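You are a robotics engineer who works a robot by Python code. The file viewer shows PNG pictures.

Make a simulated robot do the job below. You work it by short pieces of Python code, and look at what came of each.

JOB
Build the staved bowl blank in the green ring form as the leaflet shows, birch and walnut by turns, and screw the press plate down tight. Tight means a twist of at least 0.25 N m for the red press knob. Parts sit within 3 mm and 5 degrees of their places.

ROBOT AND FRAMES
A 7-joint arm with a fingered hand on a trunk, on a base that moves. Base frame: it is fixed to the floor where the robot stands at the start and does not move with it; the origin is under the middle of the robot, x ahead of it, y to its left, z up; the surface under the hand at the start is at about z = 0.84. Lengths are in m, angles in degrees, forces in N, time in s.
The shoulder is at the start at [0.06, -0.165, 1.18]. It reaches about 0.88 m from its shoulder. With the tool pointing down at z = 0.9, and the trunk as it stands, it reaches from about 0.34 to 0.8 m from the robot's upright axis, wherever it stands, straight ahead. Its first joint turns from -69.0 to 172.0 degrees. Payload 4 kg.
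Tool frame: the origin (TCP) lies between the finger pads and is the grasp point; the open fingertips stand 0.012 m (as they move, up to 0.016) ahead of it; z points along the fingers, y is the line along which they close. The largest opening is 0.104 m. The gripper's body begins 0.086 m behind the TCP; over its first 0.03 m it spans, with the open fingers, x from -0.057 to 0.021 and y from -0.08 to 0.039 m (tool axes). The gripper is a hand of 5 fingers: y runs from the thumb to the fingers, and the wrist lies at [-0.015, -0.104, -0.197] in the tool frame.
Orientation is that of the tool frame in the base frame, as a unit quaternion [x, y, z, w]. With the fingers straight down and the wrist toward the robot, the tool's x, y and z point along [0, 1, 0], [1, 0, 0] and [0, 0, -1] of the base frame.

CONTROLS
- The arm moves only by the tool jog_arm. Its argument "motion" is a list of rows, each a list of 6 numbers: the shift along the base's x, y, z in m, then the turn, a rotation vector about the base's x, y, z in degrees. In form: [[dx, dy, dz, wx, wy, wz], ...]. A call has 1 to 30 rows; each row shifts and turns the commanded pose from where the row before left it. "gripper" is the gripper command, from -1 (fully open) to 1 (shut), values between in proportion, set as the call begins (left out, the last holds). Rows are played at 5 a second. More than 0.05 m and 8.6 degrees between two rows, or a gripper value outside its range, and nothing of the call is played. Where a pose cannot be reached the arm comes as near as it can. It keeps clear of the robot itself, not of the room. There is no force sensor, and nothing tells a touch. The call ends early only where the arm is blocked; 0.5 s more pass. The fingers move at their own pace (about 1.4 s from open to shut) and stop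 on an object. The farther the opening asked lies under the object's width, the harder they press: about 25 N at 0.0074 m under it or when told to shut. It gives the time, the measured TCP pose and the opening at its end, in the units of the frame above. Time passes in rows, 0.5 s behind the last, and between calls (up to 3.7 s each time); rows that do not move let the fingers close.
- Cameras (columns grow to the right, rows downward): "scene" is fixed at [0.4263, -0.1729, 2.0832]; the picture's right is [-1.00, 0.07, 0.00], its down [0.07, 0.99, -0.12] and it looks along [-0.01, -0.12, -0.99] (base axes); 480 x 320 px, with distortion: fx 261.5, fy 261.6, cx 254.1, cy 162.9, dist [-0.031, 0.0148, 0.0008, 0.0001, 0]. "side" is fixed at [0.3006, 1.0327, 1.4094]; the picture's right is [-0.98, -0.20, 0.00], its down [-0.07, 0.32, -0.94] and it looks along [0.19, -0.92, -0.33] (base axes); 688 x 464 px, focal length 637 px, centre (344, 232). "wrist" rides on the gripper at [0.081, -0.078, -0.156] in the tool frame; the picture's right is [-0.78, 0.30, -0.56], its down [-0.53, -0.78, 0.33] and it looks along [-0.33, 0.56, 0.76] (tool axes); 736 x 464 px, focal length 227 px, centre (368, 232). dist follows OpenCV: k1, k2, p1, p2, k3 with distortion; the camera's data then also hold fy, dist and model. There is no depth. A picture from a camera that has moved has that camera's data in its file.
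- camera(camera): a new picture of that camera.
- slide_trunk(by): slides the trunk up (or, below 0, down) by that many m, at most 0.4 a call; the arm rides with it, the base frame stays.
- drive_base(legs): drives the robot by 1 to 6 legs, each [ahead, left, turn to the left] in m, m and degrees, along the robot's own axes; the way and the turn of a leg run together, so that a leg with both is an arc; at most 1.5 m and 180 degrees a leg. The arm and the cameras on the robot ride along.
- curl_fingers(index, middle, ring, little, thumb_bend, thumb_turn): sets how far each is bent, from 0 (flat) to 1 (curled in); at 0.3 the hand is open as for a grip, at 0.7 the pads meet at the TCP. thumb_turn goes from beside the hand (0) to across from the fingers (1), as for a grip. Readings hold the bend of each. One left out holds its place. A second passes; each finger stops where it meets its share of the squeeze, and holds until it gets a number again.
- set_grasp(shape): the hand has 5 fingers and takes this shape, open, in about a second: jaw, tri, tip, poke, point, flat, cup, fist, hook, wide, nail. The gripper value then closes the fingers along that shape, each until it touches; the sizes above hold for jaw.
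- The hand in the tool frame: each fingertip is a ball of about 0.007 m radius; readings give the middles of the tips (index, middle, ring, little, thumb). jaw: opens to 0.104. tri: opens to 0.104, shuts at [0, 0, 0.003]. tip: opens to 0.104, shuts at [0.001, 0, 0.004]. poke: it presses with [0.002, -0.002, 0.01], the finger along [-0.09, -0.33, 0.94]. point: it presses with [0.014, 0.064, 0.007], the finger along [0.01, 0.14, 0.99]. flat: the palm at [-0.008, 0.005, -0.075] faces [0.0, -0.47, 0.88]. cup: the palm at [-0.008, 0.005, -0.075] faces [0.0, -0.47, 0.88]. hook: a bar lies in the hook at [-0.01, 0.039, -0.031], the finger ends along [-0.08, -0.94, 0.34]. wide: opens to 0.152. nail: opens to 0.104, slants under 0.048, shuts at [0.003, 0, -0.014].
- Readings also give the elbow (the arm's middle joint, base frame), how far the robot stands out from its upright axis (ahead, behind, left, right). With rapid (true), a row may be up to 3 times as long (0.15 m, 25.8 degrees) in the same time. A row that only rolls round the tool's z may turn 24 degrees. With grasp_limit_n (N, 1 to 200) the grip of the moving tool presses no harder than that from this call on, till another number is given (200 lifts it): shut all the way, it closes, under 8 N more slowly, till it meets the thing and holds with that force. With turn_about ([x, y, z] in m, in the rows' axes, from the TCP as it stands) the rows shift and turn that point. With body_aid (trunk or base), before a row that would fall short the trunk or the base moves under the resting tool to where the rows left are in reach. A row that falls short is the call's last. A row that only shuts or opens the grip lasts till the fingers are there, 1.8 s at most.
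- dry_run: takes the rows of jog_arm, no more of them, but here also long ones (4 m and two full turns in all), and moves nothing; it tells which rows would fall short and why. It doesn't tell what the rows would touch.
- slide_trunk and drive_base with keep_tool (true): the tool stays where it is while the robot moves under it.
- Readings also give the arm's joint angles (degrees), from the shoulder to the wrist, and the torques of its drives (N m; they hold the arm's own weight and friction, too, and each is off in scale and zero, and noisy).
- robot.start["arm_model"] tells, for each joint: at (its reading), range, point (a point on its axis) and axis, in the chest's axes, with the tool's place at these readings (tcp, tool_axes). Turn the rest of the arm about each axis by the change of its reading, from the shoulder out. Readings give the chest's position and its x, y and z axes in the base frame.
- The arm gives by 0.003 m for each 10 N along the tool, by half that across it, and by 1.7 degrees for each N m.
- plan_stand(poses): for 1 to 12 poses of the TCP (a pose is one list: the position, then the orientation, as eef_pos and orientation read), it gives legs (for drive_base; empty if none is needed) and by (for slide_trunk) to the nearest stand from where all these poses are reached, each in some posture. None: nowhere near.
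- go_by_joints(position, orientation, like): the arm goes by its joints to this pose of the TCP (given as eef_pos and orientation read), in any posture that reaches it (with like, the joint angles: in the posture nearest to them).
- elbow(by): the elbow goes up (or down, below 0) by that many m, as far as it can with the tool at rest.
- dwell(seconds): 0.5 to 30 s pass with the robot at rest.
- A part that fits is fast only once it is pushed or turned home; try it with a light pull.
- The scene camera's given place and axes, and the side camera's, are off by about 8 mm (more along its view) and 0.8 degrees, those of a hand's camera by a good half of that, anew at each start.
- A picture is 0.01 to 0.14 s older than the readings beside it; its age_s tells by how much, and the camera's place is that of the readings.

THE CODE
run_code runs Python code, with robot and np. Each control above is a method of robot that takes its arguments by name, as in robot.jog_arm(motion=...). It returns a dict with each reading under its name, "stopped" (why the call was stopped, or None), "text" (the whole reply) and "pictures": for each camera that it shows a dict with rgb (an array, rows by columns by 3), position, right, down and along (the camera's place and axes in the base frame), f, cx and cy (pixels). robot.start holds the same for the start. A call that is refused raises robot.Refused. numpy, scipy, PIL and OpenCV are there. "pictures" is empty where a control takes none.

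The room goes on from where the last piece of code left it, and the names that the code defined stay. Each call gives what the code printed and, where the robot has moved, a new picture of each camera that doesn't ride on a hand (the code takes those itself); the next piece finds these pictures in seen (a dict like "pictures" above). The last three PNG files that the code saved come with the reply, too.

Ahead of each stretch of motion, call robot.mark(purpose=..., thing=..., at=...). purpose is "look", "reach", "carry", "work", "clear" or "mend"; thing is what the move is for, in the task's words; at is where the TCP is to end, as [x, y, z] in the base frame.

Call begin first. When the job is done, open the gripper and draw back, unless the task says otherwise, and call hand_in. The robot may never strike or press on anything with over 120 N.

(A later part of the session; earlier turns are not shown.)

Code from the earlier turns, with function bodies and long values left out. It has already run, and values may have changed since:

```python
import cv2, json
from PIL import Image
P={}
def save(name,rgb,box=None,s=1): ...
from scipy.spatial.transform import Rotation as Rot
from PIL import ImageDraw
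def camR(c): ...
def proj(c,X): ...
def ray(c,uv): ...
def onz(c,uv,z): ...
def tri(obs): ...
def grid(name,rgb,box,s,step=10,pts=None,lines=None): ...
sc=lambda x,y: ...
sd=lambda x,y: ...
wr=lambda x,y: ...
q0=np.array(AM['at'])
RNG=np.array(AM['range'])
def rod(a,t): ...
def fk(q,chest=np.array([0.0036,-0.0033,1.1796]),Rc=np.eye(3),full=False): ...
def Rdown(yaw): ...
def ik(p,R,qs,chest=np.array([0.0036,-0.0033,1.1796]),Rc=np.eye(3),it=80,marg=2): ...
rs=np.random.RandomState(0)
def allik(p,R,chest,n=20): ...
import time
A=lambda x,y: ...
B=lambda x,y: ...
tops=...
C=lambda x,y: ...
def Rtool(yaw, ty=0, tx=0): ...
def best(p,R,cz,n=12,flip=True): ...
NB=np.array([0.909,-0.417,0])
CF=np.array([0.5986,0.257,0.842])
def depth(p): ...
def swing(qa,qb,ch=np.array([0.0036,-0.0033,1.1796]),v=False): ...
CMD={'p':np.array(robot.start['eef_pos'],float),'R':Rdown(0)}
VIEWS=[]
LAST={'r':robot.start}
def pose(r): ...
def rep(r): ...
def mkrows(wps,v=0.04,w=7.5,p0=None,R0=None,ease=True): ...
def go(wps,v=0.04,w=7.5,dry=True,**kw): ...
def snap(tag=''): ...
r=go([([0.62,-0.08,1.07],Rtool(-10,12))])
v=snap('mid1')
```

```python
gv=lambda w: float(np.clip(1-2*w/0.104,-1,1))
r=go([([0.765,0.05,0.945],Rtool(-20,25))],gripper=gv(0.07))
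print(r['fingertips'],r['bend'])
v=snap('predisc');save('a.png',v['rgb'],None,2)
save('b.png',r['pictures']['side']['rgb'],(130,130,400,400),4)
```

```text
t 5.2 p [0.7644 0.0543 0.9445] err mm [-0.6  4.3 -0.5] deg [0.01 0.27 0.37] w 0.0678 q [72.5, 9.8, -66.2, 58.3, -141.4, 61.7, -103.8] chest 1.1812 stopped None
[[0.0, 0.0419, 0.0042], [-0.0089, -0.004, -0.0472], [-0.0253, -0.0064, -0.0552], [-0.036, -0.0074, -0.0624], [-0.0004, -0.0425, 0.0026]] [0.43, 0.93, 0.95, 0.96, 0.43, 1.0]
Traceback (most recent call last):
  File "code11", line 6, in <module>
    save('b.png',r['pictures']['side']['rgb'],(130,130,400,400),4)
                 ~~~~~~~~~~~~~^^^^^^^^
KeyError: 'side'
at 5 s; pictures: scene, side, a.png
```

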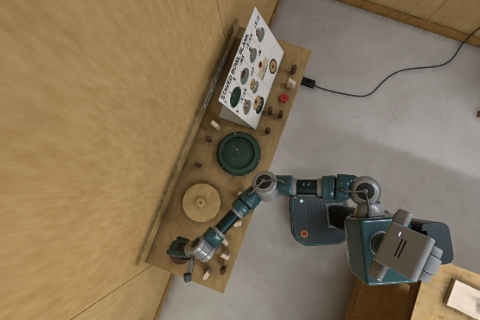

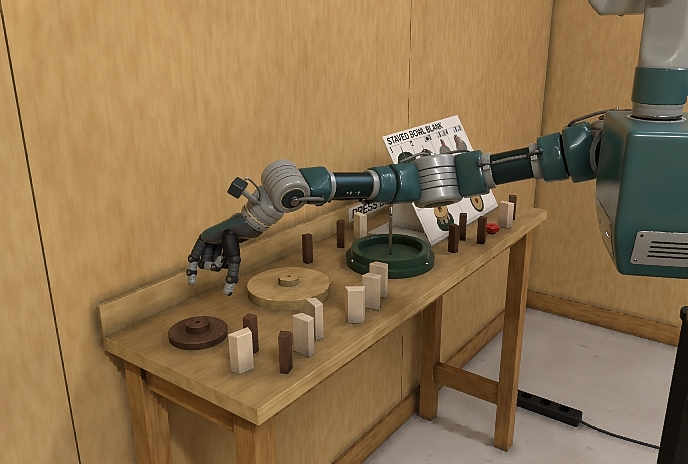

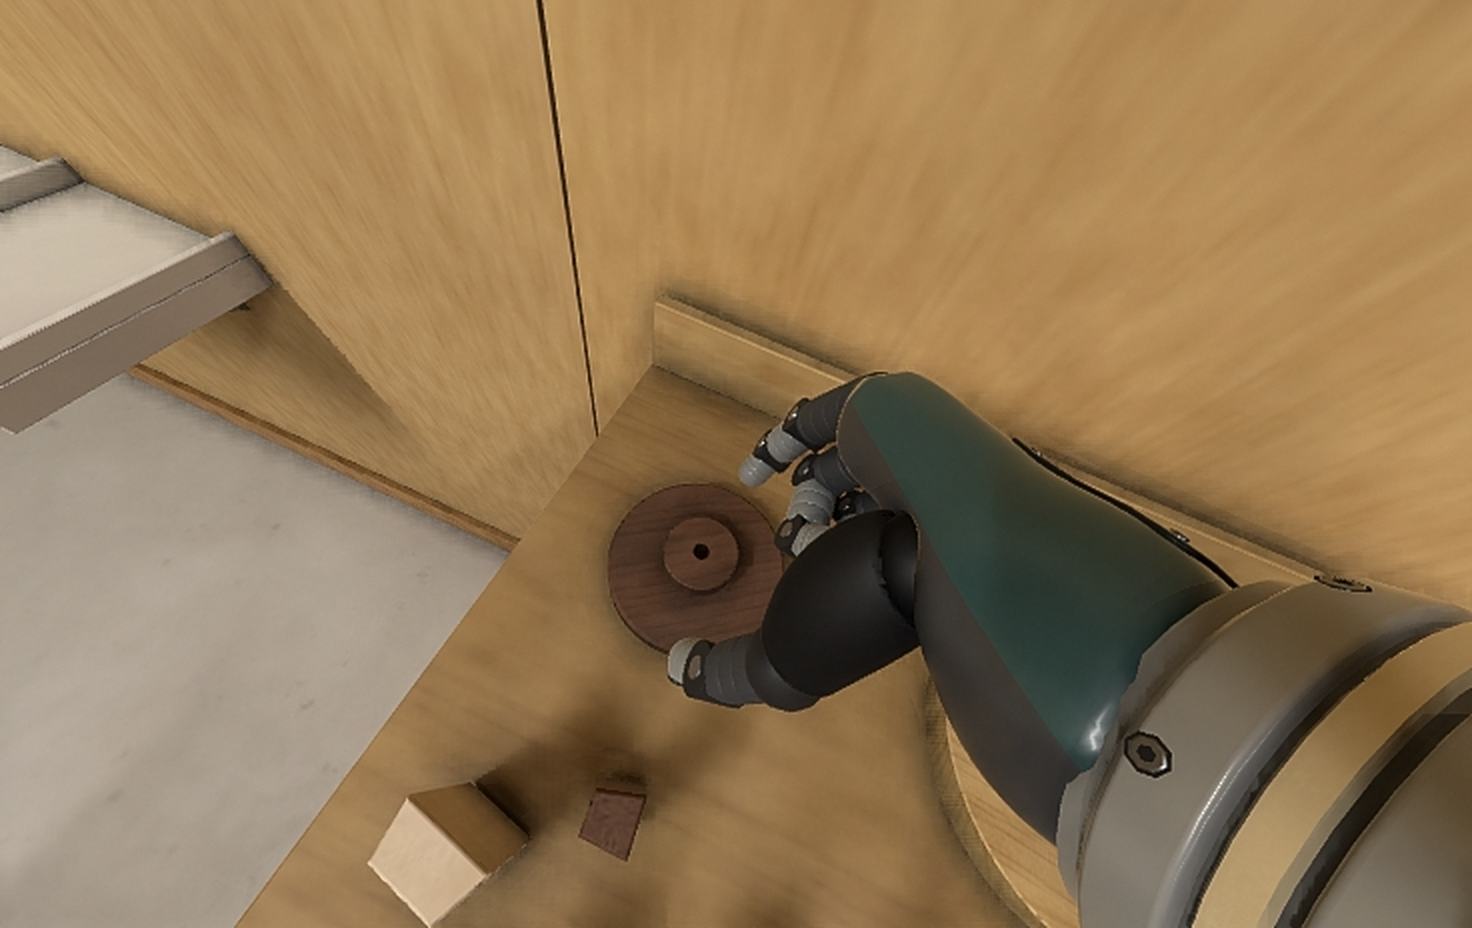

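```python
src=r'''
from scipy.ndimage import map_coordinates, gaussian_filter
def dR(v): return Rot.from_rotvec(v).as_matrix()
def rz(a): c,s=np.cos(a),np.sin(a); return np.array([[c,-s,0],[s,c,0],[0,0,1.]])
PAR={};PRI={}
def setp(k,v,sig=None,mean=None):
    PAR[k]=np.atleast_1d(np.array(v,float)).copy()
    if sig is not None: PRI[k]=(PAR[k].copy() if mean is None else np.array(mean,float),np.ones_like(PAR[k])*np.array(sig,float))
def vcam(v,par=None):
    par=PAR if par is None else par
    c=dict(v['cam']);R=v['R0'];p=c['position']
    if v['kind']=='wrist':
        pt,Rt=v['tool']
        pc=Rt.T@(p-pt);Rc=Rt.T@R
        he=par['he'];d=par[v['id']]
        Rt2=dR(d[3:])@Rt;pt2=pt+d[:3]
        R=Rt2@dR(he[3:])@Rc;p=pt2+Rt2@(pc+he[:3])
    else:
        d=par[v['kind']];R=dR(d[3:])@R;p=p+d[:3]
    c['position']=p;c['R']=R
    c['right'],c['down'],c['along']=R.T
    return c
def camR(c):
    if 'R' in c: return c['R']
    R=np.array([c['right'],c['down'],c['along']],float).T
    U,_,Vt=np.linalg.svd(R); return U@Vt
def vtool(v,par=None):
    par=PAR if par is None else par
    pt,Rt=v['tool'];d=par[v['id']];return pt+d[:3],dR(d[3:])@Rt
def vdeps(v): return ['he',v['id']] if v['kind']=='wrist' else [v['kind']]
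def prep(v,kind='wrist'):
    v['kind']=kind;v['R0']=camR(v['cam'])
    v['img']=np.sqrt(v['rgb'].astype(np.float32)+8)*14
    if kind=='wrist':
        v['id']='v%d'%len([k for k in PAR if k[0]=='v' and k[1:].isdigit()]);setp(v['id'],np.zeros(6),[SP]*3+[np.radians(SR)]*3)
        v['tool']=v['read'];v['mask']=handmask(v)
    else: v['mask']=np.zeros(v['rgb'].shape[:2],np.uint8)
    return v
SP=0.0008;SR=0.15
def handmask(v):
    m=np.zeros((464,736),np.uint8)
    poly=np.array([(392,200),(440,181),(462,184),(510,214),(596,262),(622,288),(680,284),(736,300),(736,464),(526,464),(525,424),(485,385),(455,330),(405,358),(375,355),(374,315),(385,285),(384,262),(392,232)],np.int32)
    cv2.fillPoly(m,[poly],1)
    pt,Rt=v['read'];c=vcam(v)
    for i,base,r0,r1 in [(0,(408,212),12,20),(4,(392,330),15,30)]:
        u=proj(c,pt+Rt@v['tips'][i])[0]
        for s in np.linspace(0,1,14):
            x=u*(1-s)+np.array(base)*s
            if i==4: x=x+np.array([-5,14])*np.sin(np.pi*s**0.7)
            else: x=x+np.array([-4,-4])*np.sin(np.pi*s)
            cv2.circle(m,(int(x[0]),int(x[1])),int(r0+(r1-r0)*s),1,-1)
    return m
# ---- objects: frame(par,v) -> (p,R); geometry in own frame
class Obj:
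    def frame(s,par,v=None):
        if s.mode=='table':
            q=par[s.key];return np.array([q[0],q[1],par['zt'][0]]),rz(q[2])
        if s.mode=='form':
            q=par[s.key];return np.array([q[0],q[1],par['zt'][0]+par['form.d'][0]]),rz(q[2])
        if s.mode=='free':
            q=par[s.key];return q[:3],dR(q[3:])@s.Rref
        if s.mode=='hand':
            q=par[s.key];pt,Rt=vtool(v,par);return pt+Rt@q[:3],Rt@dR(q[3:])@s.Rref
    def deps(s):
        return [s.key,s.dk]+{'table':['zt'],'form':['zt','form.d'],'free':[],'hand':[]}[s.mode]
class Stave(Obj):
    # own x points to the wide (outer) face; dims: outer width, inner width, thickness ; height in 'H'
    def __init__(s,key,dk,mode='table',Rref=None): s.key=key;s.dk=dk;s.mode=mode;s.Rref=Rref
    def deps(s): return Obj.deps(s)+['H']
    def verts(s,par):
        wo,wi,t=par[s.dk];H=par['H'][0]
        b=np.array([[t/2,-wo/2,0],[t/2,wo/2,0],[-t/2,wi/2,0],[-t/2,-wi/2,0]]);return np.r_[b,b+[0,0,H]]
    E=[(0,1,0,4),(1,2,1,4),(2,3,2,4),(3,0,3,4),(4,5,0,5),(5,6,1,5),(6,7,2,5),(7,4,3,5),(0,4,3,0),(1,5,0,1),(2,6,1,2),(3,7,2,3)]
    def planes(s,par):
        V=s.verts(par);N=[];D=[]
        for i in range(4):
            e=V[(i+1)%4]-V[i];n=np.array([e[1],-e[0],0]);n/=np.linalg.norm(n);N.append(n);D.append(n@V[i])
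        N+=[[0,0,-1],[0,0,1]];D+=[0,V[4,2]];return np.array(N,float),np.array(D)
    def pts(s,par,S,o=None):
        V=s.verts(par);E=np.array(s.E);e=S[:,0].astype(int);t=S[:,1:2]
        return V[E[e,0]]*(1-t)+V[E[e,1]]*t
    def samples(s,par,o,pxm):
        V=s.verts(par);N,D=s.planes(par);S=[];T=[]
        f=(N@o-D)/np.linalg.norm(o-V.mean(0))
        for k,(a,b,f1,f2) in enumerate(s.E):
            if max(f[f1],f[f2])<0.0: continue
            w=[f[j]*pxm*0.017 for j in (f1,f2) if f[j]>0]
            if min(w)<2.0 and min(w)>0.5: continue
            if max(w)<2.0: continue
            L=np.linalg.norm(V[a]-V[b]);n=int(np.clip(L*pxm/2.5,2,14))
            for t in np.linspace(0.18,0.82,n) if k<8 else np.linspace(0.1,0.92,n): S.append((k,t));T.append((V[b]-V[a])/L)
        return np.array(S).reshape(-1,2),np.array(T).reshape(-1,3)
    def hit(s,par,X,o,grow=0.0):
        N,D=s.planes(par);d=o-X;a=D+grow-X@N.T;b=d@N.T
        with np.errstate(divide='ignore',invalid='ignore'): t=a/b
        t0=np.where(b<0,t,-np.inf).max(1);t1=np.where(b>0,t,np.inf).min(1)
        return (np.maximum(t0,0.004)<np.minimum(t1,1))
class Lathe(Obj):
    # circles(par)-> list of (r,z); solids(par)-> list of (rin,rout,z0,z1); sil: list of (r,z0,z1)
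    def __init__(s,key,dk,geo,mode='table',Rref=None): s.key=key;s.dk=dk;s.geo=geo;s.mode=mode;s.Rref=Rref
    def pts(s,par,S,o):
        C,So,Si=s.geo(par[s.dk]);C=np.array(C);e=S[:,0].astype(int);t=S[:,1];X=np.zeros((len(S),3));m=e<100
        X[m]=np.c_[C[e[m],0]*np.cos(t[m]),C[e[m],0]*np.sin(t[m]),C[e[m],1]]
        if (~m).any():
            Si=np.array(Si)[(e[~m]-100)//2];sg=(e[~m]%2)*2-1
            a=np.arctan2(o[1],o[0])+sg*np.arccos(np.clip(Si[:,0]/np.hypot(o[0],o[1]),0,1))
            X[~m]=np.c_[Si[:,0]*np.cos(a),Si[:,0]*np.sin(a),Si[:,1]+(Si[:,2]-Si[:,1])*t[~m]]
        return X
    def samples(s,par,o,pxm):
        C,So,Si=s.geo(par[s.dk]);S=[];T=[]
        for k,(r,z) in enumerate(C):
            if r*pxm<2.0: continue
            n=int(np.clip(2*np.pi*r*pxm/4,8,70))
            for t in np.arange(n)*2*np.pi/n: S.append((k,t));T.append((-np.sin(t),np.cos(t),0))
        for k,(r,z0,z1) in enumerate(Si):
            if np.hypot(o[0],o[1])<r*1.5 or r*pxm<1.2: continue
            n=int(np.clip((z1-z0)*pxm/4,1,16))
            for sg in (0,1):
                for t in (np.arange(n)+0.5)/n*0.9+0.05: S.append((100+2*k+sg,t));T.append((0,0,1))
        return np.array(S,float).reshape(-1,2),np.array(T,float).reshape(-1,3)
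    def hit(s,par,X,o,grow=0.0):
        C,So,Si=s.geo(par[s.dk]);d=o-X;h=np.zeros(len(X),bool)
        for ri,ro,z0,z1 in So:
            ta=(z0-grow-X[:,2])/d[:,2];tb=(z1+grow-X[:,2])/d[:,2]
            t0=np.maximum(np.minimum(ta,tb),0.002);t1=np.minimum(np.maximum(ta,tb),1)
            tc=np.clip(-(X[:,:2]*d[:,:2]).sum(1)/((d[:,:2]**2).sum(1)+1e-12),t0,t1)
            rr=lambda t:np.linalg.norm(X[:,:2]+d[:,:2]*t[:,None],axis=1)
            h|=(t0<t1)&(rr(tc)<ro+grow)&(np.maximum(rr(t0),rr(t1))>ri-grow)
        return h
def geo_disc(d):
    R,h,rb,hb,rh=d
    return [(R,h),(R,0),(rb,h+hb),(rb,h),(rh,h+hb)],[(0,R,0,h),(rh,rb,h,h+hb)],[]
def geo_form(d):
    zf,Rf,hf,Ro,Ri,zw,rr,zr=d
    return [(Ri,zw),(Ro,zw),(Rf,hf),(Rf,0),(Ro,hf),(Ri,zf)],[(0,Rf,0,hf),(Ri,Ro,hf,zw),(0,Ri,0,zf),(0,rr,zf,zr)],[(rr,zf,zr)]
def wpts(ob,par,v,c,S):
    p,R=ob.frame(par,v);return ob.pts(par,S,R.T@(c['position']-p))@R.T+p
def visible(v,ob,objs,c=None):
    c=vcam(v) if c is None else c
    p,R=ob.frame(PAR,v);o=R.T@(c['position']-p)
    dep=(p+R@np.array([0,0,0.03])-c['position'])@c['R'][:,2]
    if dep<0.04: return None
    pxm=c['f']/dep
    S,T=ob.samples(PAR,o,pxm)
    if len(S)==0: return None
    X=ob.pts(PAR,S,o);ok=~ob.hit(PAR,X,o,-0.0003) if isinstance(ob,Lathe) else np.ones(len(X),bool)
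    Xw=X@R.T+p;ok&=((Xw-c['position'])@c['R'][:,2])>0.03
    for b in objs:
        if b is ob: continue
        pb,Rb=b.frame(PAR,v)
        g=GROW if not (b.mode in('form','free') and ob.mode in ('form','free')) and not(isinstance(b,Lathe) and b.dk=='form.d') else -0.0003
        ok&=~b.hit(PAR,(Xw-pb)@Rb,Rb.T@(c['position']-pb),g)
    u=proj(c,Xw);t=proj(c,Xw+T@R.T*0.001)-u;L=np.linalg.norm(t,axis=1);ok&=L>0.00025*pxm;t/=L[:,None]+1e-12
    H,W=v['mask'].shape
    ok&=(u[:,0]>4)&(u[:,0]<W-4)&(u[:,1]>4)&(u[:,1]<H-4)
    ui=np.clip(np.nan_to_num(u).astype(int),0,[W-1,H-1]);ok&=v['mask'][ui[:,1],ui[:,0]]==0
    return S[ok],u[ok],t[ok]
GROW=0.001
def measure(v,ob,objs,rad,thr=3.0):
    r=visible(v,ob,objs)
    if r is None or len(r[0])==0: return None
    S,u,t=r;n=np.c_[-t[:,1],t[:,0]]
    ks=np.arange(-rad-1.5,rad+1.51,0.25);prof=0
    for a in (-1,0,1):
        q=u[:,None,:]+n[:,None,:]*ks[None,:,None]+a*t[:,None,:]-0.5
        prof=prof+np.stack([map_coordinates(v['img'][...,ch],[q[...,1],q[...,0]],order=1,mode='nearest') for ch in range(3)],-1)/3
    prof=gaussian_filter(prof,(0,1.5,0))
    g=np.linalg.norm(np.gradient(prof,0.25,axis=1),axis=2)/1.732
    pk=np.zeros_like(g,bool);pk[:,1:-1]=(g[:,1:-1]>g[:,:-2])&(g[:,1:-1]>=g[:,2:]);pk[:,np.abs(ks)>rad]=False
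    sc=np.where(pk,np.sqrt(g)*np.exp(-0.5*(ks/(0.8*rad))**2),0);i=np.clip(sc.argmax(1),1,len(ks)-2);j=np.arange(len(u))
    a,b,c_=g[j,i-1],g[j,i],g[j,i+1];off=ks[i]+0.25*0.5*(a-c_)/(a-2*b+c_-1e-9)
    ok=(sc.max(1)>0)&(b>thr)
    if ok.sum()==0: return None
    return dict(v=v,ob=ob,S=S[ok],m=(u+n*off[:,None])[ok],n=n[ok],w=np.minimum(1,b[ok]/12)**0.5*v.get('wt',1.0))
def resid(M,par,c=None):
    c=vcam(M['v'],par) if c is None else c
    if 'fn' in M: return M['fn'](par,c)
    return ((proj(c,wpts(M['ob'],par,M['v'],c,M['S']))-M['m'])*M['n']).sum(1)
def solve(Ms,free,scale=0.5,it=3,sig=0.6):
    idx={};n=0
    for k in free: idx[k]=n;n+=len(PAR[k])
    for _ in range(it):
        A=np.zeros((n,n));b=np.zeros(n);cc={}
        def getc(v,k=None,i=None,par=None):
            key=(id(v),k,i) if k in vdeps(v) else (id(v),None,None)
            if key not in cc: cc[key]=vcam(v,par if k in vdeps(v) else PAR)
            return cc[key]
        for M in Ms:
            r=resid(M,PAR,getc(M['v']));M['r']=r
            ks=[k for k in dict.fromkeys(vdeps(M['v'])+(M['deps'] if 'fn' in M else M['ob'].deps())) if k in idx]
            cols=[];J=[]
            for k in ks:
                for i in range(len(PAR[k])):
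                    par=dict(PAR);par[k]=PAR[k].copy();par[k][i]+=1e-6
                    J.append((resid(M,par,getc(M['v'],k,i,par))-r)/1e-6);cols.append(idx[k]+i)
            if not cols: continue
            J=np.array(J).T;w=M['w']**2/(1+(r/scale)**2)/sig**2
            A[np.ix_(cols,cols)]+=J.T@(J*w[:,None]);b[cols]-=J.T@(r*w)
        for k in free:
            for i in range(len(PAR[k])):
                j=idx[k]+i
                if k in PRI: A[j,j]+=1/PRI[k][1][i]**2;b[j]-=(PAR[k][i]-PRI[k][0][i])/PRI[k][1][i]**2
                else: A[j,j]+=1.0
        C=np.linalg.inv(A);dx=C@b
        for k in free: PAR[k]=PAR[k]+dx[idx[k]:idx[k]+len(PAR[k])]
    sd=np.sqrt(np.diag(C));SD.update({k:sd[idx[k]:idx[k]+len(PAR[k])] for k in free})
SD={}
def fit(views,free,rads=(3,2,1.5),only=None,extra=[],verbose=True):
    for rad in rads:
        Ms=list(extra)
        for v in views:
            for ob in v['objs']:
                if only is not None and ob not in only: continue
                if ob.key in v.get('skip',()): continue
                M=measure(v,ob,v['objs'],rad)
                if M is not None: Ms.append(M)
        solve(Ms,free,scale=max(0.35,rad/4),it=2)
    r=np.concatenate([M['r'] for M in Ms])
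    if verbose: print('n',len(r),'med',np.round(np.median(np.abs(r)),3))
    return Ms
def overlay(name,v,box=None,s=2,objs=None,gain=1.0):
    pts=[]
    for ob in (v['objs'] if objs is None else objs):
        r=visible(v,ob,v['objs'])
        if r is not None: pts+=list(r[1])
    box=box or (0,0,v['rgb'].shape[1],v['rgb'].shape[0])
    rgb=v['rgb'] if gain==1 else (255*(v['rgb']/255.)**(1/gain)).astype(np.uint8)
    im=Image.fromarray(rgb).crop(box);im=im.resize((int(im.width*s),int(im.height*s)),Image.BICUBIC);d=ImageDraw.Draw(im)
    for p in pts:
        x,y=(p[0]-box[0])*s,(p[1]-box[1])*s;d.rectangle([x-1,y-1,x,y],fill=(0,255,255))
    if name: im.save(name)
    return im
'''
open('lib.py','w').write(src);exec(src)
setp('he',np.zeros(6),[0.004]*3+[np.radians(0.5)]*3)
setp('side',np.zeros(6),[0.008]*3+[np.radians(0.8)]*3);setp('scene',np.zeros(6),[0.008]*3+[np.radians(0.8)]*3)
setp('zt',0.842,0.01);setp('H',0.068,0.005)
setp('B.d',[0.038,0.028,0.0175],0.003);setp('W.d',[0.0177,0.0133,0.0178],0.003)
for v in VIEWS: prep(v);print(v['tag'],v['read'][0],v['cmd'][0],v['read'][1].T@(v['cam']['position']-v['read'][0]))
VS=prep({'cam':seen['side'],'rgb':seen['side']['rgb'],'tag':'side'},'side');VC=prep({'cam':seen['scene'],'rgb':seen['scene']['rgb'],'tag':'scene'},'scene')
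VS0=prep({'cam':P['side'],'rgb':P['side']['rgb'],'tag':'side0'},'side')
# point bundle first
PTS={'dischole':[(0,wr(460,234)),(1,wr(531,390)),(2,wr(701,551)),('s',C(225,432)),('c',sc(239,1012))],
'platehole':[(0,(190+728/7,90+804/7)),(1,wr(743,568)),('s',C(777,158)),('c',sc(323,810))],
'cornerFL':[(0,wr(80,205)),(1,wr(87,532)),('s',sd(535,962)),('c',sc(415,1171))],
'rodbase':[(0,(337.3,322.7)),(1,wr(945,857)),('s',(390.3,254.3)),('c',sc(474,612))],
'B1a':[(0,A(368,90)),(1,wr(266,440)),(2,wr(368,862))],
'B1b':[(0,A(481,73)),(1,wr(296,421)),(2,wr(409,795))],
'backtop':[(0,wr(524,130)),(1,wr(562,228)),(2,wr(657,299))]}
vv=lambda k: VS0 if k=='s' else VC if k=='c' else VIEWS[k]
PM=[]
def ptM(v,k,uv,w=0.7): return dict(v=v,deps=[k],w=np.ones(2)*w,fn=(lambda par,c,k=k,uv=np.array(uv):proj(c,par[k])[0]-uv))
for k,L in PTS.items():
    setp(k,tri([(vv(a)['cam'],uv) for a,uv in L])[0])
    PM+=[ptM(vv(a),k,uv) for a,uv in L]
solve(PM,['he','side','scene','v0','v1','v2']+list(PTS),scale=2,it=6)
for k in ['he','side','scene','v0','v1','v2']+list(PTS): print(k,PAR[k],SD[k])
print([np.round(M['r'],1) for M in PM])
```

```text
start [ 0.4699 -0.2285  1.1952] [ 0.4699 -0.2285  1.1952] [ 0.0812 -0.0771 -0.1543]
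mid1 [ 0.6196 -0.0794  1.0712] [ 0.62 -0.08  1.07] [ 0.0819 -0.0782 -0.1544]
predisc [0.7644 0.0543 0.9445] [0.765 0.05  0.945] [ 0.0814 -0.0778 -0.156 ]
he [-0.0005 -0.0023  0.0006 -0.0036 -0.0019  0.0036] [0.0034 0.0036 0.0036 0.0056 0.006  0.0045]
side [ 0.0025 -0.0023 -0.0001  0.0005 -0.0028  0.0064] [0.0065 0.0065 0.0072 0.0062 0.0092 0.0053]
scene [ 0.0019 -0.0002 -0.0028 -0.0016 -0.0054  0.0007] [0.0073 0.0073 0.0066 0.0065 0.0065 0.0075]
v0 [-0.0002 -0.      0.0002 -0.      0.0006  0.0016] [0.0008 0.0008 0.0008 0.0023 0.0024 0.0022]
v1 [ 0.0004 -0.0002 -0.0002 -0.0004 -0.0009 -0.002 ] [0.0007 0.0007 0.0007 0.0022 0.0023 0.0022]
v2 [-0.0002  0.0003  0.      0.0002  0.0001 -0.    ] [0.0008 0.0008 0.0008 0.0026 0.0026 0.0026]
dischole [0.7884 0.0602 0.8712] [0.0038 0.0037 0.0052]
platehole [ 0.679  -0.1578  0.8809] [0.0041 0.004  0.0058]
cornerFL [0.6043 0.2557 0.8402] [0.004  0.0045 0.0046]
rodbase [ 0.495  -0.3717  0.8642] [0.0043 0.005  0.0067]
B1a [0.6654 0.1719 0.9104] [0.0038 0.004  0.0048]
B1b [0.6825 0.1654 0.9107] [0.0038 0.004  0.0049]
backtop [0.9672 0.0947 0.8997] [0.0066 0.0037 0.007 ]
[array([0.3, 0.1]), array([-0.2, -0.4]), array([-0.1,  0.1]), array([0.3, 0.1]), array([-0.1, -0.2]), array([-0.1, -0.1]), array([0. , 0.1]), array([-0.1, -0. ]), array([ 0.1, -0.2]), array([-0.3,  0.2]), array([ 0.2, -0.2]), array([-0.1, -0.1]), array([ 0.2, -0.1]), array([0.7, 0.1]), array([-0.3,  0.2]), array([-0.1,  0. ]), array([-0.3,  0.5]), array([-0.5, -0.1]), array([ 0.1, -0.1]), array([ 0.2, -0. ]), array([0.2, 0.2]), array([ 0.4, -0. ]), array([-0.3,  0.1]), array([ 0.1, -0.1]), array([-0.1,  0. ]), array([0., 0.])]
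at 5 s; pictures: none, as the robot has not moved
```

```python
for i in range(2):
    r=robot.camera(camera='wrist');c=r['pictures']['wrist'];print(r['text']);print(c['position'],c['right'],c['down'],c['along'])
for v in VIEWS:
    Rc=v['R0'];print(v['tag'],v['cam']['position'],(v['read'][1].T@Rc).T.round(4).tolist(), v['cmd'][1].T@(v['cam']['position']-v['cmd'][0]))
print(robot.dry_run(motion=[[0,0,0,0,0,0]])['text'])
print(LAST['r']['text'])
```

```text
taken
[0.6946 0.0878 1.1206] [-0.0374 -0.9838  0.1757] [-0.8499 -0.0612 -0.5235] [ 0.5257 -0.1688 -0.8338]
taken
[0.6946 0.0878 1.1206] [-0.0374 -0.9838  0.1757] [-0.8499 -0.0612 -0.5235] [ 0.5257 -0.1688 -0.8338]
start [ 0.3933 -0.1476  1.3499] [[-0.7772, 0.2925, -0.5571], [-0.5329, -0.7768, 0.3357], [-0.3346, 0.5578, 0.7596]] [ 0.0809 -0.0766 -0.1547]
mid1 [ 0.5502 -0.0182  1.2388] [[-0.7759, 0.2982, -0.556], [-0.5358, -0.7767, 0.3312], [-0.3331, 0.5549, 0.7623]] [ 0.0828 -0.0795 -0.155 ]
predisc [0.6946 0.0878 1.1206] [[-0.7772, 0.2946, -0.5561], [-0.5332, -0.7776, 0.3333], [-0.3343, 0.5555, 0.7614]] [ 0.0846 -0.0791 -0.1543]
every row is in reach
fingertips at the last pose, as now bent (base frame): [[0.804, 0.039, 0.942], [0.75, 0.026, 0.985], [0.741, 0.011, 0.985], [0.736, -0.001, 0.987], [0.724, 0.067, 0.943]]
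t: 5.2
eef_pos: [0.7644, 0.0543, 0.9445]
orientation: [0.798, 0.562, 0.175, -0.126]
gripper_width: 0.0678
shape: tip
bend: [0.43, 0.93, 0.95, 0.96, 0.43, 1.0]
fingertips: [[0.0, 0.0419, 0.0042], [-0.0089, -0.004, -0.0472], [-0.0253, -0.0064, -0.0552], [-0.036, -0.0074, -0.0624], [-0.0004, -0.0425, 0.0026]]
joint angles: [72.5, 9.8, -66.2, 58.3, -141.4, 61.7, -103.8]
joint torques: [21.15, -0.77, 4.56, 2.0, -0.69, -0.76, -0.05]
elbow: [0.3851, -0.207, 1.0871]
joints allow a turn about the tool's z of: [40.0, -40.0]
trunk travel left (down, up): [-0.675, 0.235]
robot x, y, heading: [0.0015, 0.002, -0.3]
stands out: [0.818, 0.24, 0.24, 0.287]
chest position: [0.0045, -0.0027, 1.1812]
chest axes: [[1.0, -0.0001, -0.0035], [0.0001, 1.0, 0.0015], [0.0035, -0.0015, 1.0]]
at 5 s; pictures: scene, side
```

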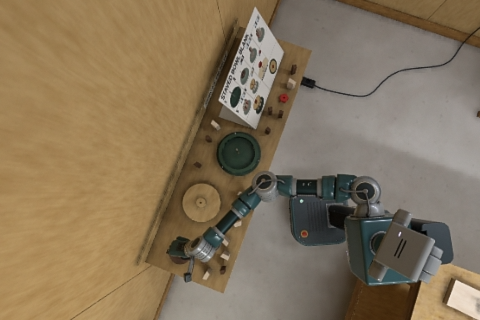

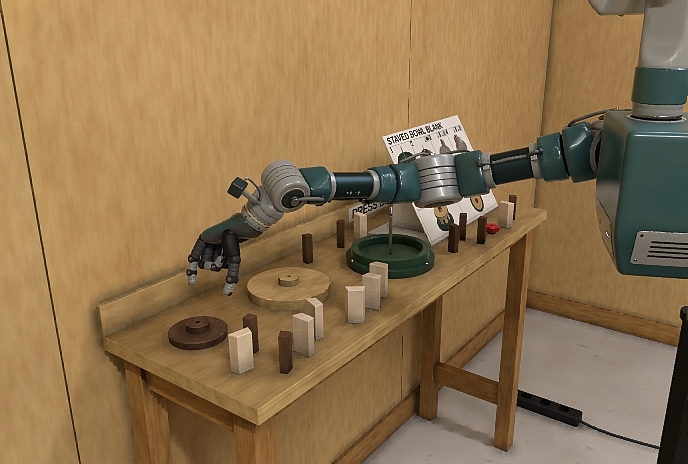

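```python
PC0=np.array([0.0812,-0.0778,-0.1557]);RC0=Rot.from_matrix([v['read'][1].T@v['R0'] for v in VIEWS]).mean().as_matrix()
def camtool(c):
    Rt=camR(c)@RC0.T;return c['position']-Rt@PC0,Rt
for v in VIEWS: v['tool']=camtool(v['cam'])
ST={}
c0=vcam(VIEWS[0])
for k,t in tops.items():
    X=np.array([onz(c0,uv,0.9095) for uv in t]);e=np.roll(X,-1,0)-X;L=np.linalg.norm(e,axis=1)
    i=int(np.argmax(L)) if k[0]=='B' else (int(np.argmin(L))+2)%4
    d=(X[i]+X[(i+1)%4])/2-X.mean(0)
    setp(k,[*X.mean(0)[:2],np.arctan2(d[1],d[0])],[0.02,0.02,1]);ST[k]=Stave(k,k[0]+'.d')
setp('disc',[*PAR['dischole'][:2],0],0.02);setp('disc.d',[0.054,0.014,0.022,0.015,0.004],0.004)
setp('plate',[*PAR['platehole'][:2],0],0.02);setp('plate.d',[0.085,0.022,0.021,0.016,0.004],0.004)
setp('form',[*PAR['rodbase'][:2],0],0.02);setp('form.d',[0.021,0.102,0.018,0.090,0.076,0.039,0.0035,0.137],0.004)
PAR['zt'][0]=0.8415
DISC=Lathe('disc','disc.d',geo_disc);PLATE=Lathe('plate','plate.d',geo_disc);FORM=Lathe('form','form.d',geo_form)
for v in VIEWS+[VS0]: v['objs']=list(ST.values())+[DISC,PLATE,FORM]
overlay('a.png',VIEWS[0],(60,60,420,400),4);overlay('b.png',VS0,(150,190,460,390),5);overlay('c.png',VIEWS[2],(160,200,560,464),4)
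```

```text
at 5 s; pictures: a.png, b.png, c.png
```

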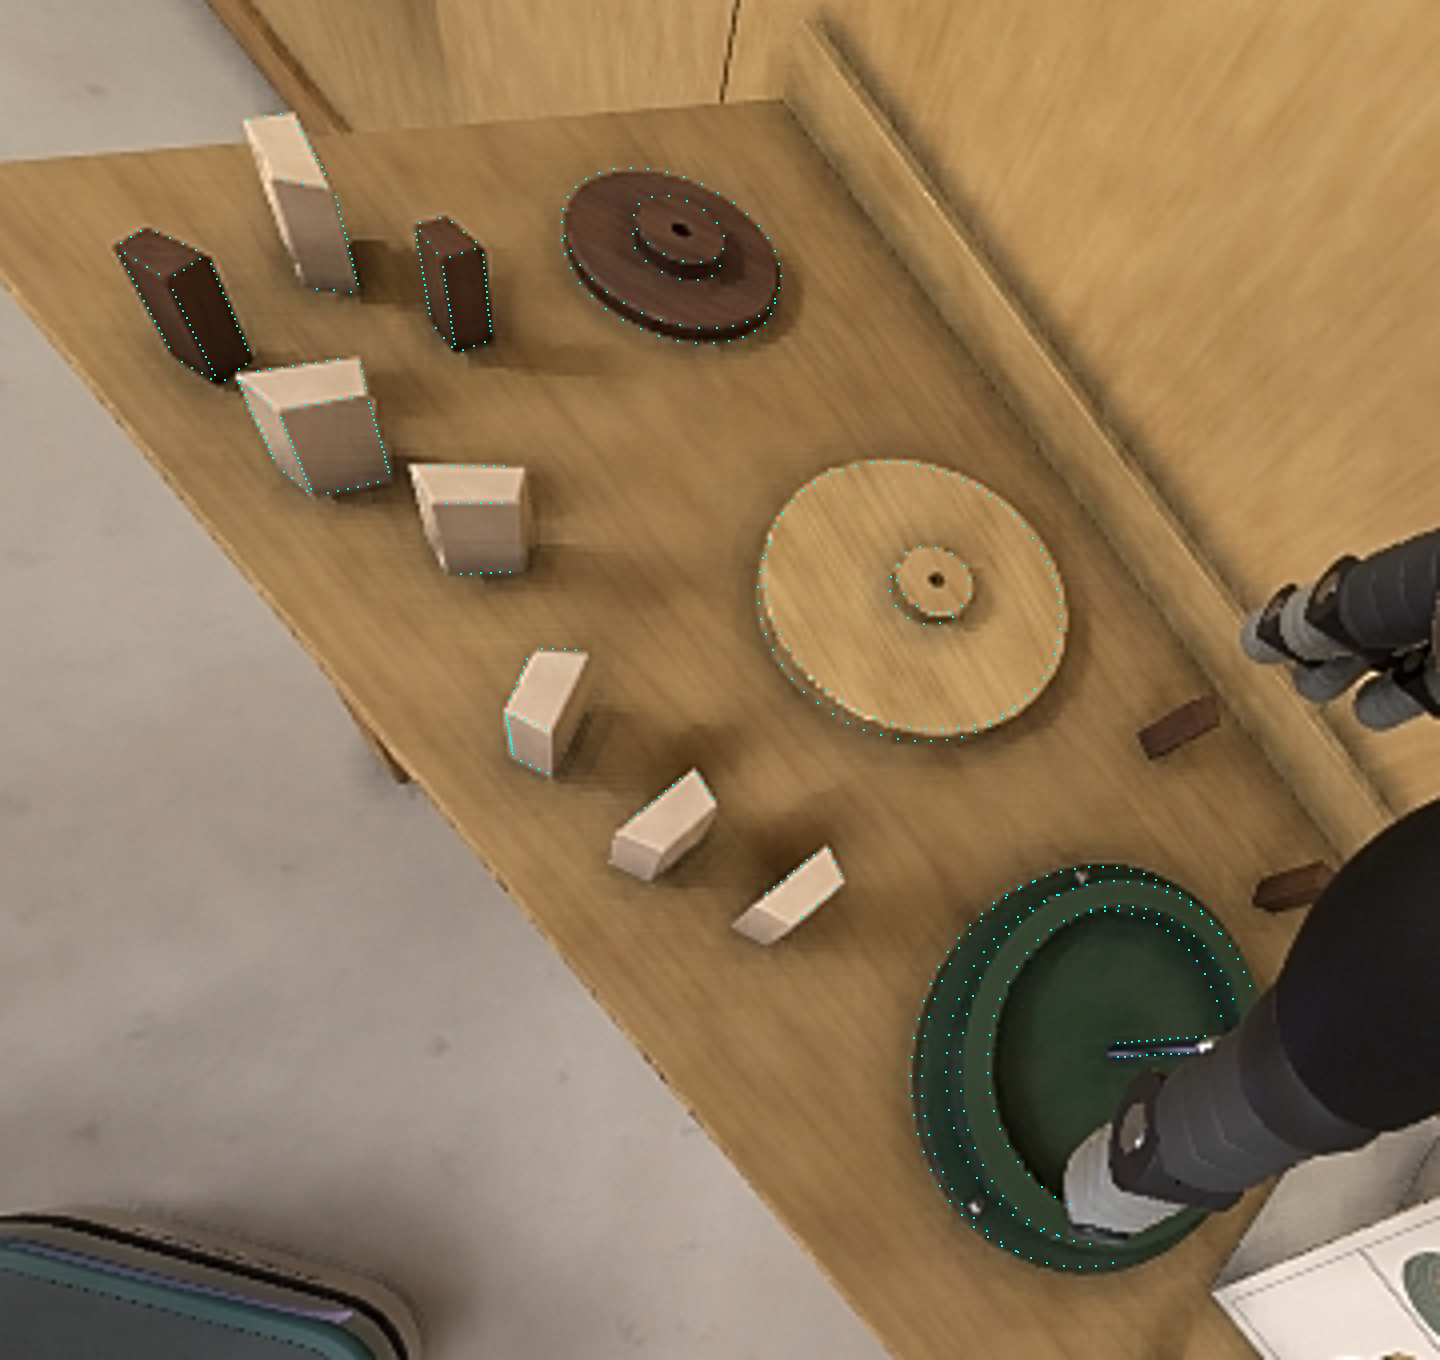

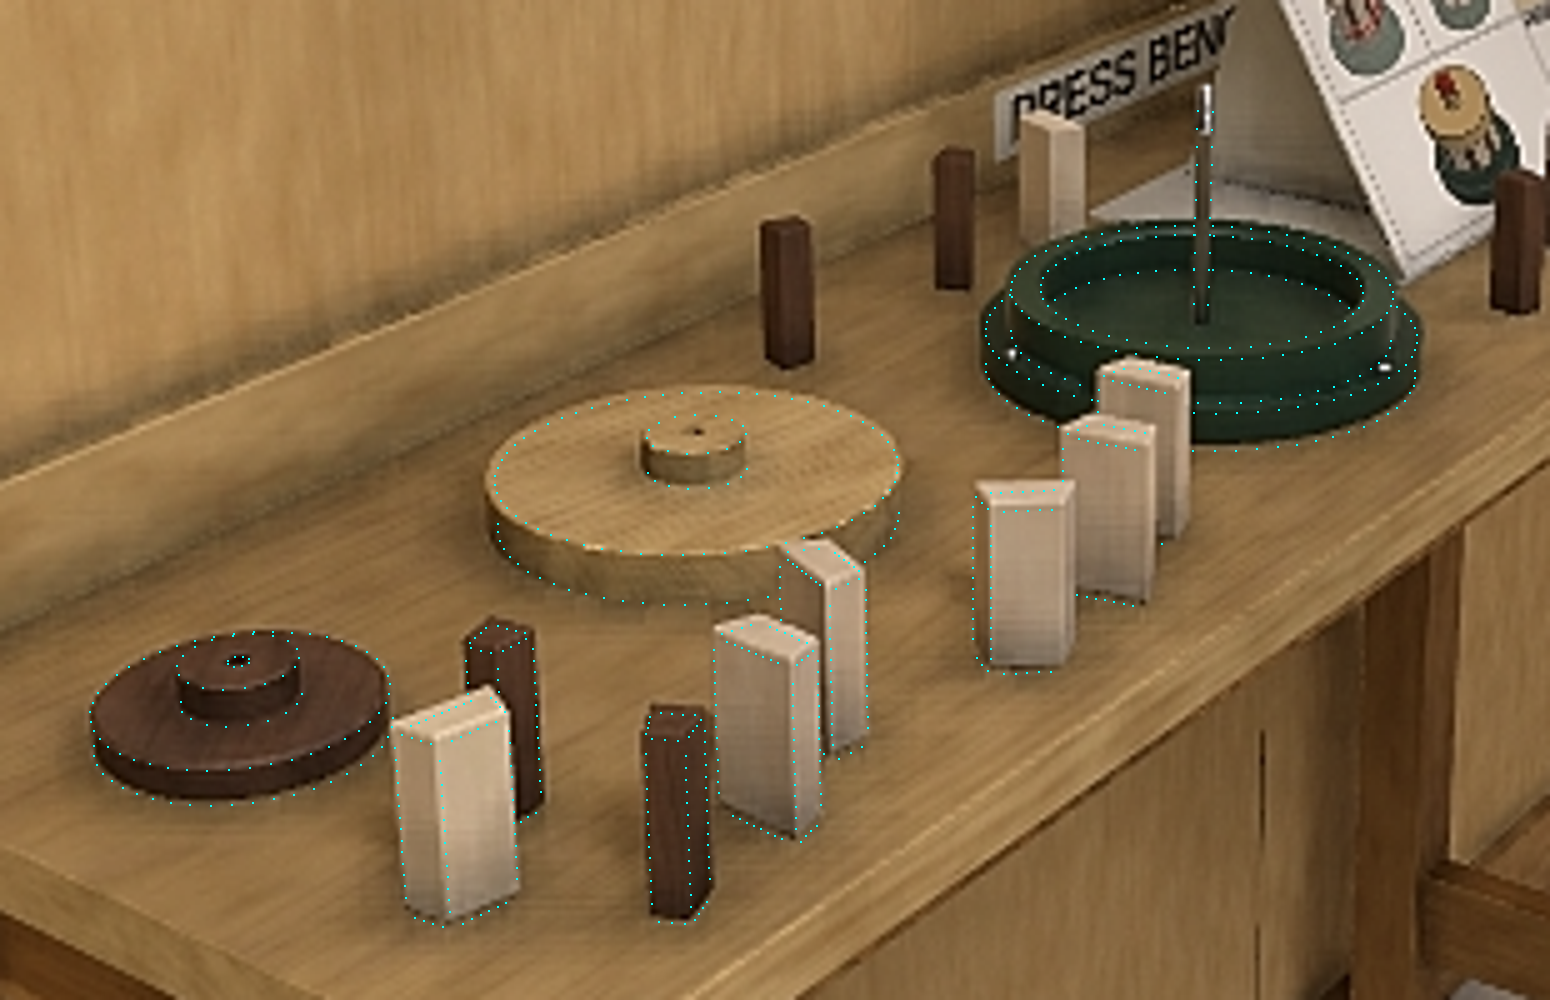

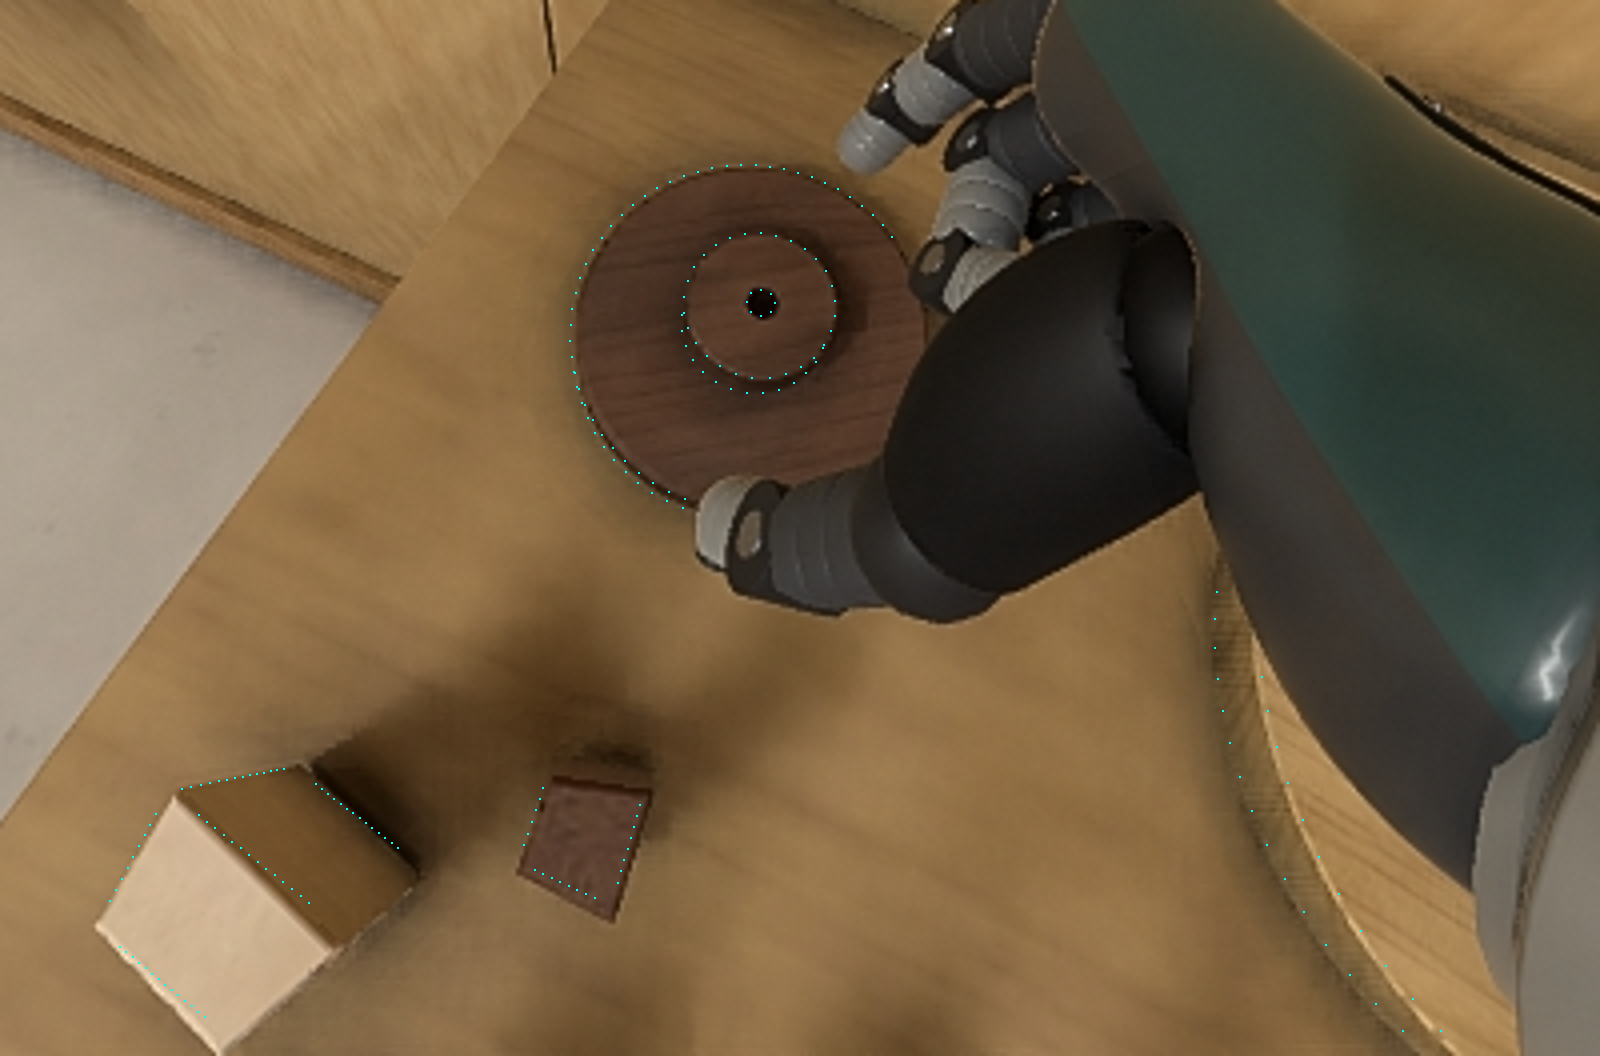

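```python
def show(keys):
    for k in keys:
        a=PAR[k].copy();s=SD.get(k,0*a).copy()
        if len(a)==6: f=np.array([1000]*3+[57.296]*3)
        elif len(a)==3 and not k.endswith('.d') and k not in PTS: f=np.array([1000,1000,57.296])
        else: f=1000
        print(k,np.round(a*f,2),'+-',np.round(s*f,2))
t0=time.time()
free=['he','side','scene','v0','v1','v2','zt','H','B.d','W.d','disc','disc.d','plate','plate.d','form','form.d']+list(ST)+list(PTS)
Ms=fit(VIEWS+[VS0],free,rads=(4,3,2,1.5,1.5),extra=PM)
print(time.time()-t0);show(free)
overlay('a.png',VIEWS[1],(90,160,560,464),3.3);overlay('c.png',VIEWS[2],(160,200,560,464),4)
```

```text
n 2511 med 0.162
0.9901914596557617
he [-0.43 -0.77 -0.27  0.03  0.13  0.4 ] +- [2.27 2.73 2.81 0.11 0.1  0.18]
side [ 2.7  -5.02 -0.16  0.17 -0.36  0.25] +- [4.84 3.51 3.02 0.06 0.06 0.17]
scene [ 1.58 -0.3  -0.95 -0.04 -0.3  -0.02] +- [7.27 7.24 6.81 0.35 0.36 0.44]
v0 [-0.35  0.24  0.33 -0.   -0.06  0.12] +- [0.71 0.71 0.67 0.1  0.11 0.09]
v1 [ 0.52 -0.4  -0.34  0.   -0.07 -0.09] +- [0.5  0.5  0.5  0.1  0.1  0.09]
v2 [-0.21  0.2   0.    0.05  0.16 -0.01] +- [0.7  0.7  0.66 0.11 0.11 0.1 ]
zt [844.37] +- [3.59]
H [68.45] +- [0.3]
B.d [38.44 28.37 17.77] +- [0.18 0.23 0.1 ]
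W.d [19.33 14.19 17.9 ] +- [0.22 0.32 0.18]
disc [788.05  60.35  -0.  ] +- [2.74 1.94 1.15]
disc.d [53.33 12.28 21.55 14.85  4.24] +- [0.19 0.29 0.14 0.31 0.22]
plate [ 679.06 -157.1     0.  ] +- [2.7  2.1  1.15]
plate.d [87.65 20.34 21.49 14.74  4.  ] +- [0.29 0.29 0.19 0.46 0.53]
form [ 494.52 -372.02   -0.  ] +- [2.8  2.7  1.15]
form.d [ 16.17 104.53  17.12  91.56  76.64  37.22   3.72 137.  ] +- [0.48 0.36 0.4  0.32 0.29 0.35 0.14 4.  ]
B1 [664.47 155.58 -36.21] +- [2.82 2.03 0.34]
W1 [594.93 145.09 -88.14] +- [2.85 2.06 0.82]
W2 [ 672.31   97.37 -107.14] +- [2.77 1.99 0.93]
B2 [579.31  80.61  59.73] +- [2.8  2.06 0.68]
B3 [576.35  18.35  40.79] +- [2.76 2.08 0.79]
B4 [515.87 -52.91 -76.57] +- [2.77 2.19 0.9 ]
B5 [ 493.21 -120.32   75.34] +- [2.77 2.28 0.83]
B6 [ 489.28 -181.87   70.66] +- [2.76 2.37 1.02]
dischole [787.94  60.72 872.48] +- [2.95 2.08 3.91]
platehole [ 678.79 -156.56  880.75] +- [3.08 2.48 4.12]
cornerFL [604.87 257.33 841.7 ] +- [3.09 2.32 3.75]
rodbase [ 494.59 -371.67  862.15] +- [2.95 3.99 4.44]
B1a [666.03 172.35 912.32] +- [2.86 2.24 3.88]
B1b [683.11 166.36 912.13] +- [2.86 2.38 4.11]
backtop [966.12  94.68 900.67] +- [6.06 2.38 5.55]
at 5 s; pictures: a.png, c.png
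```

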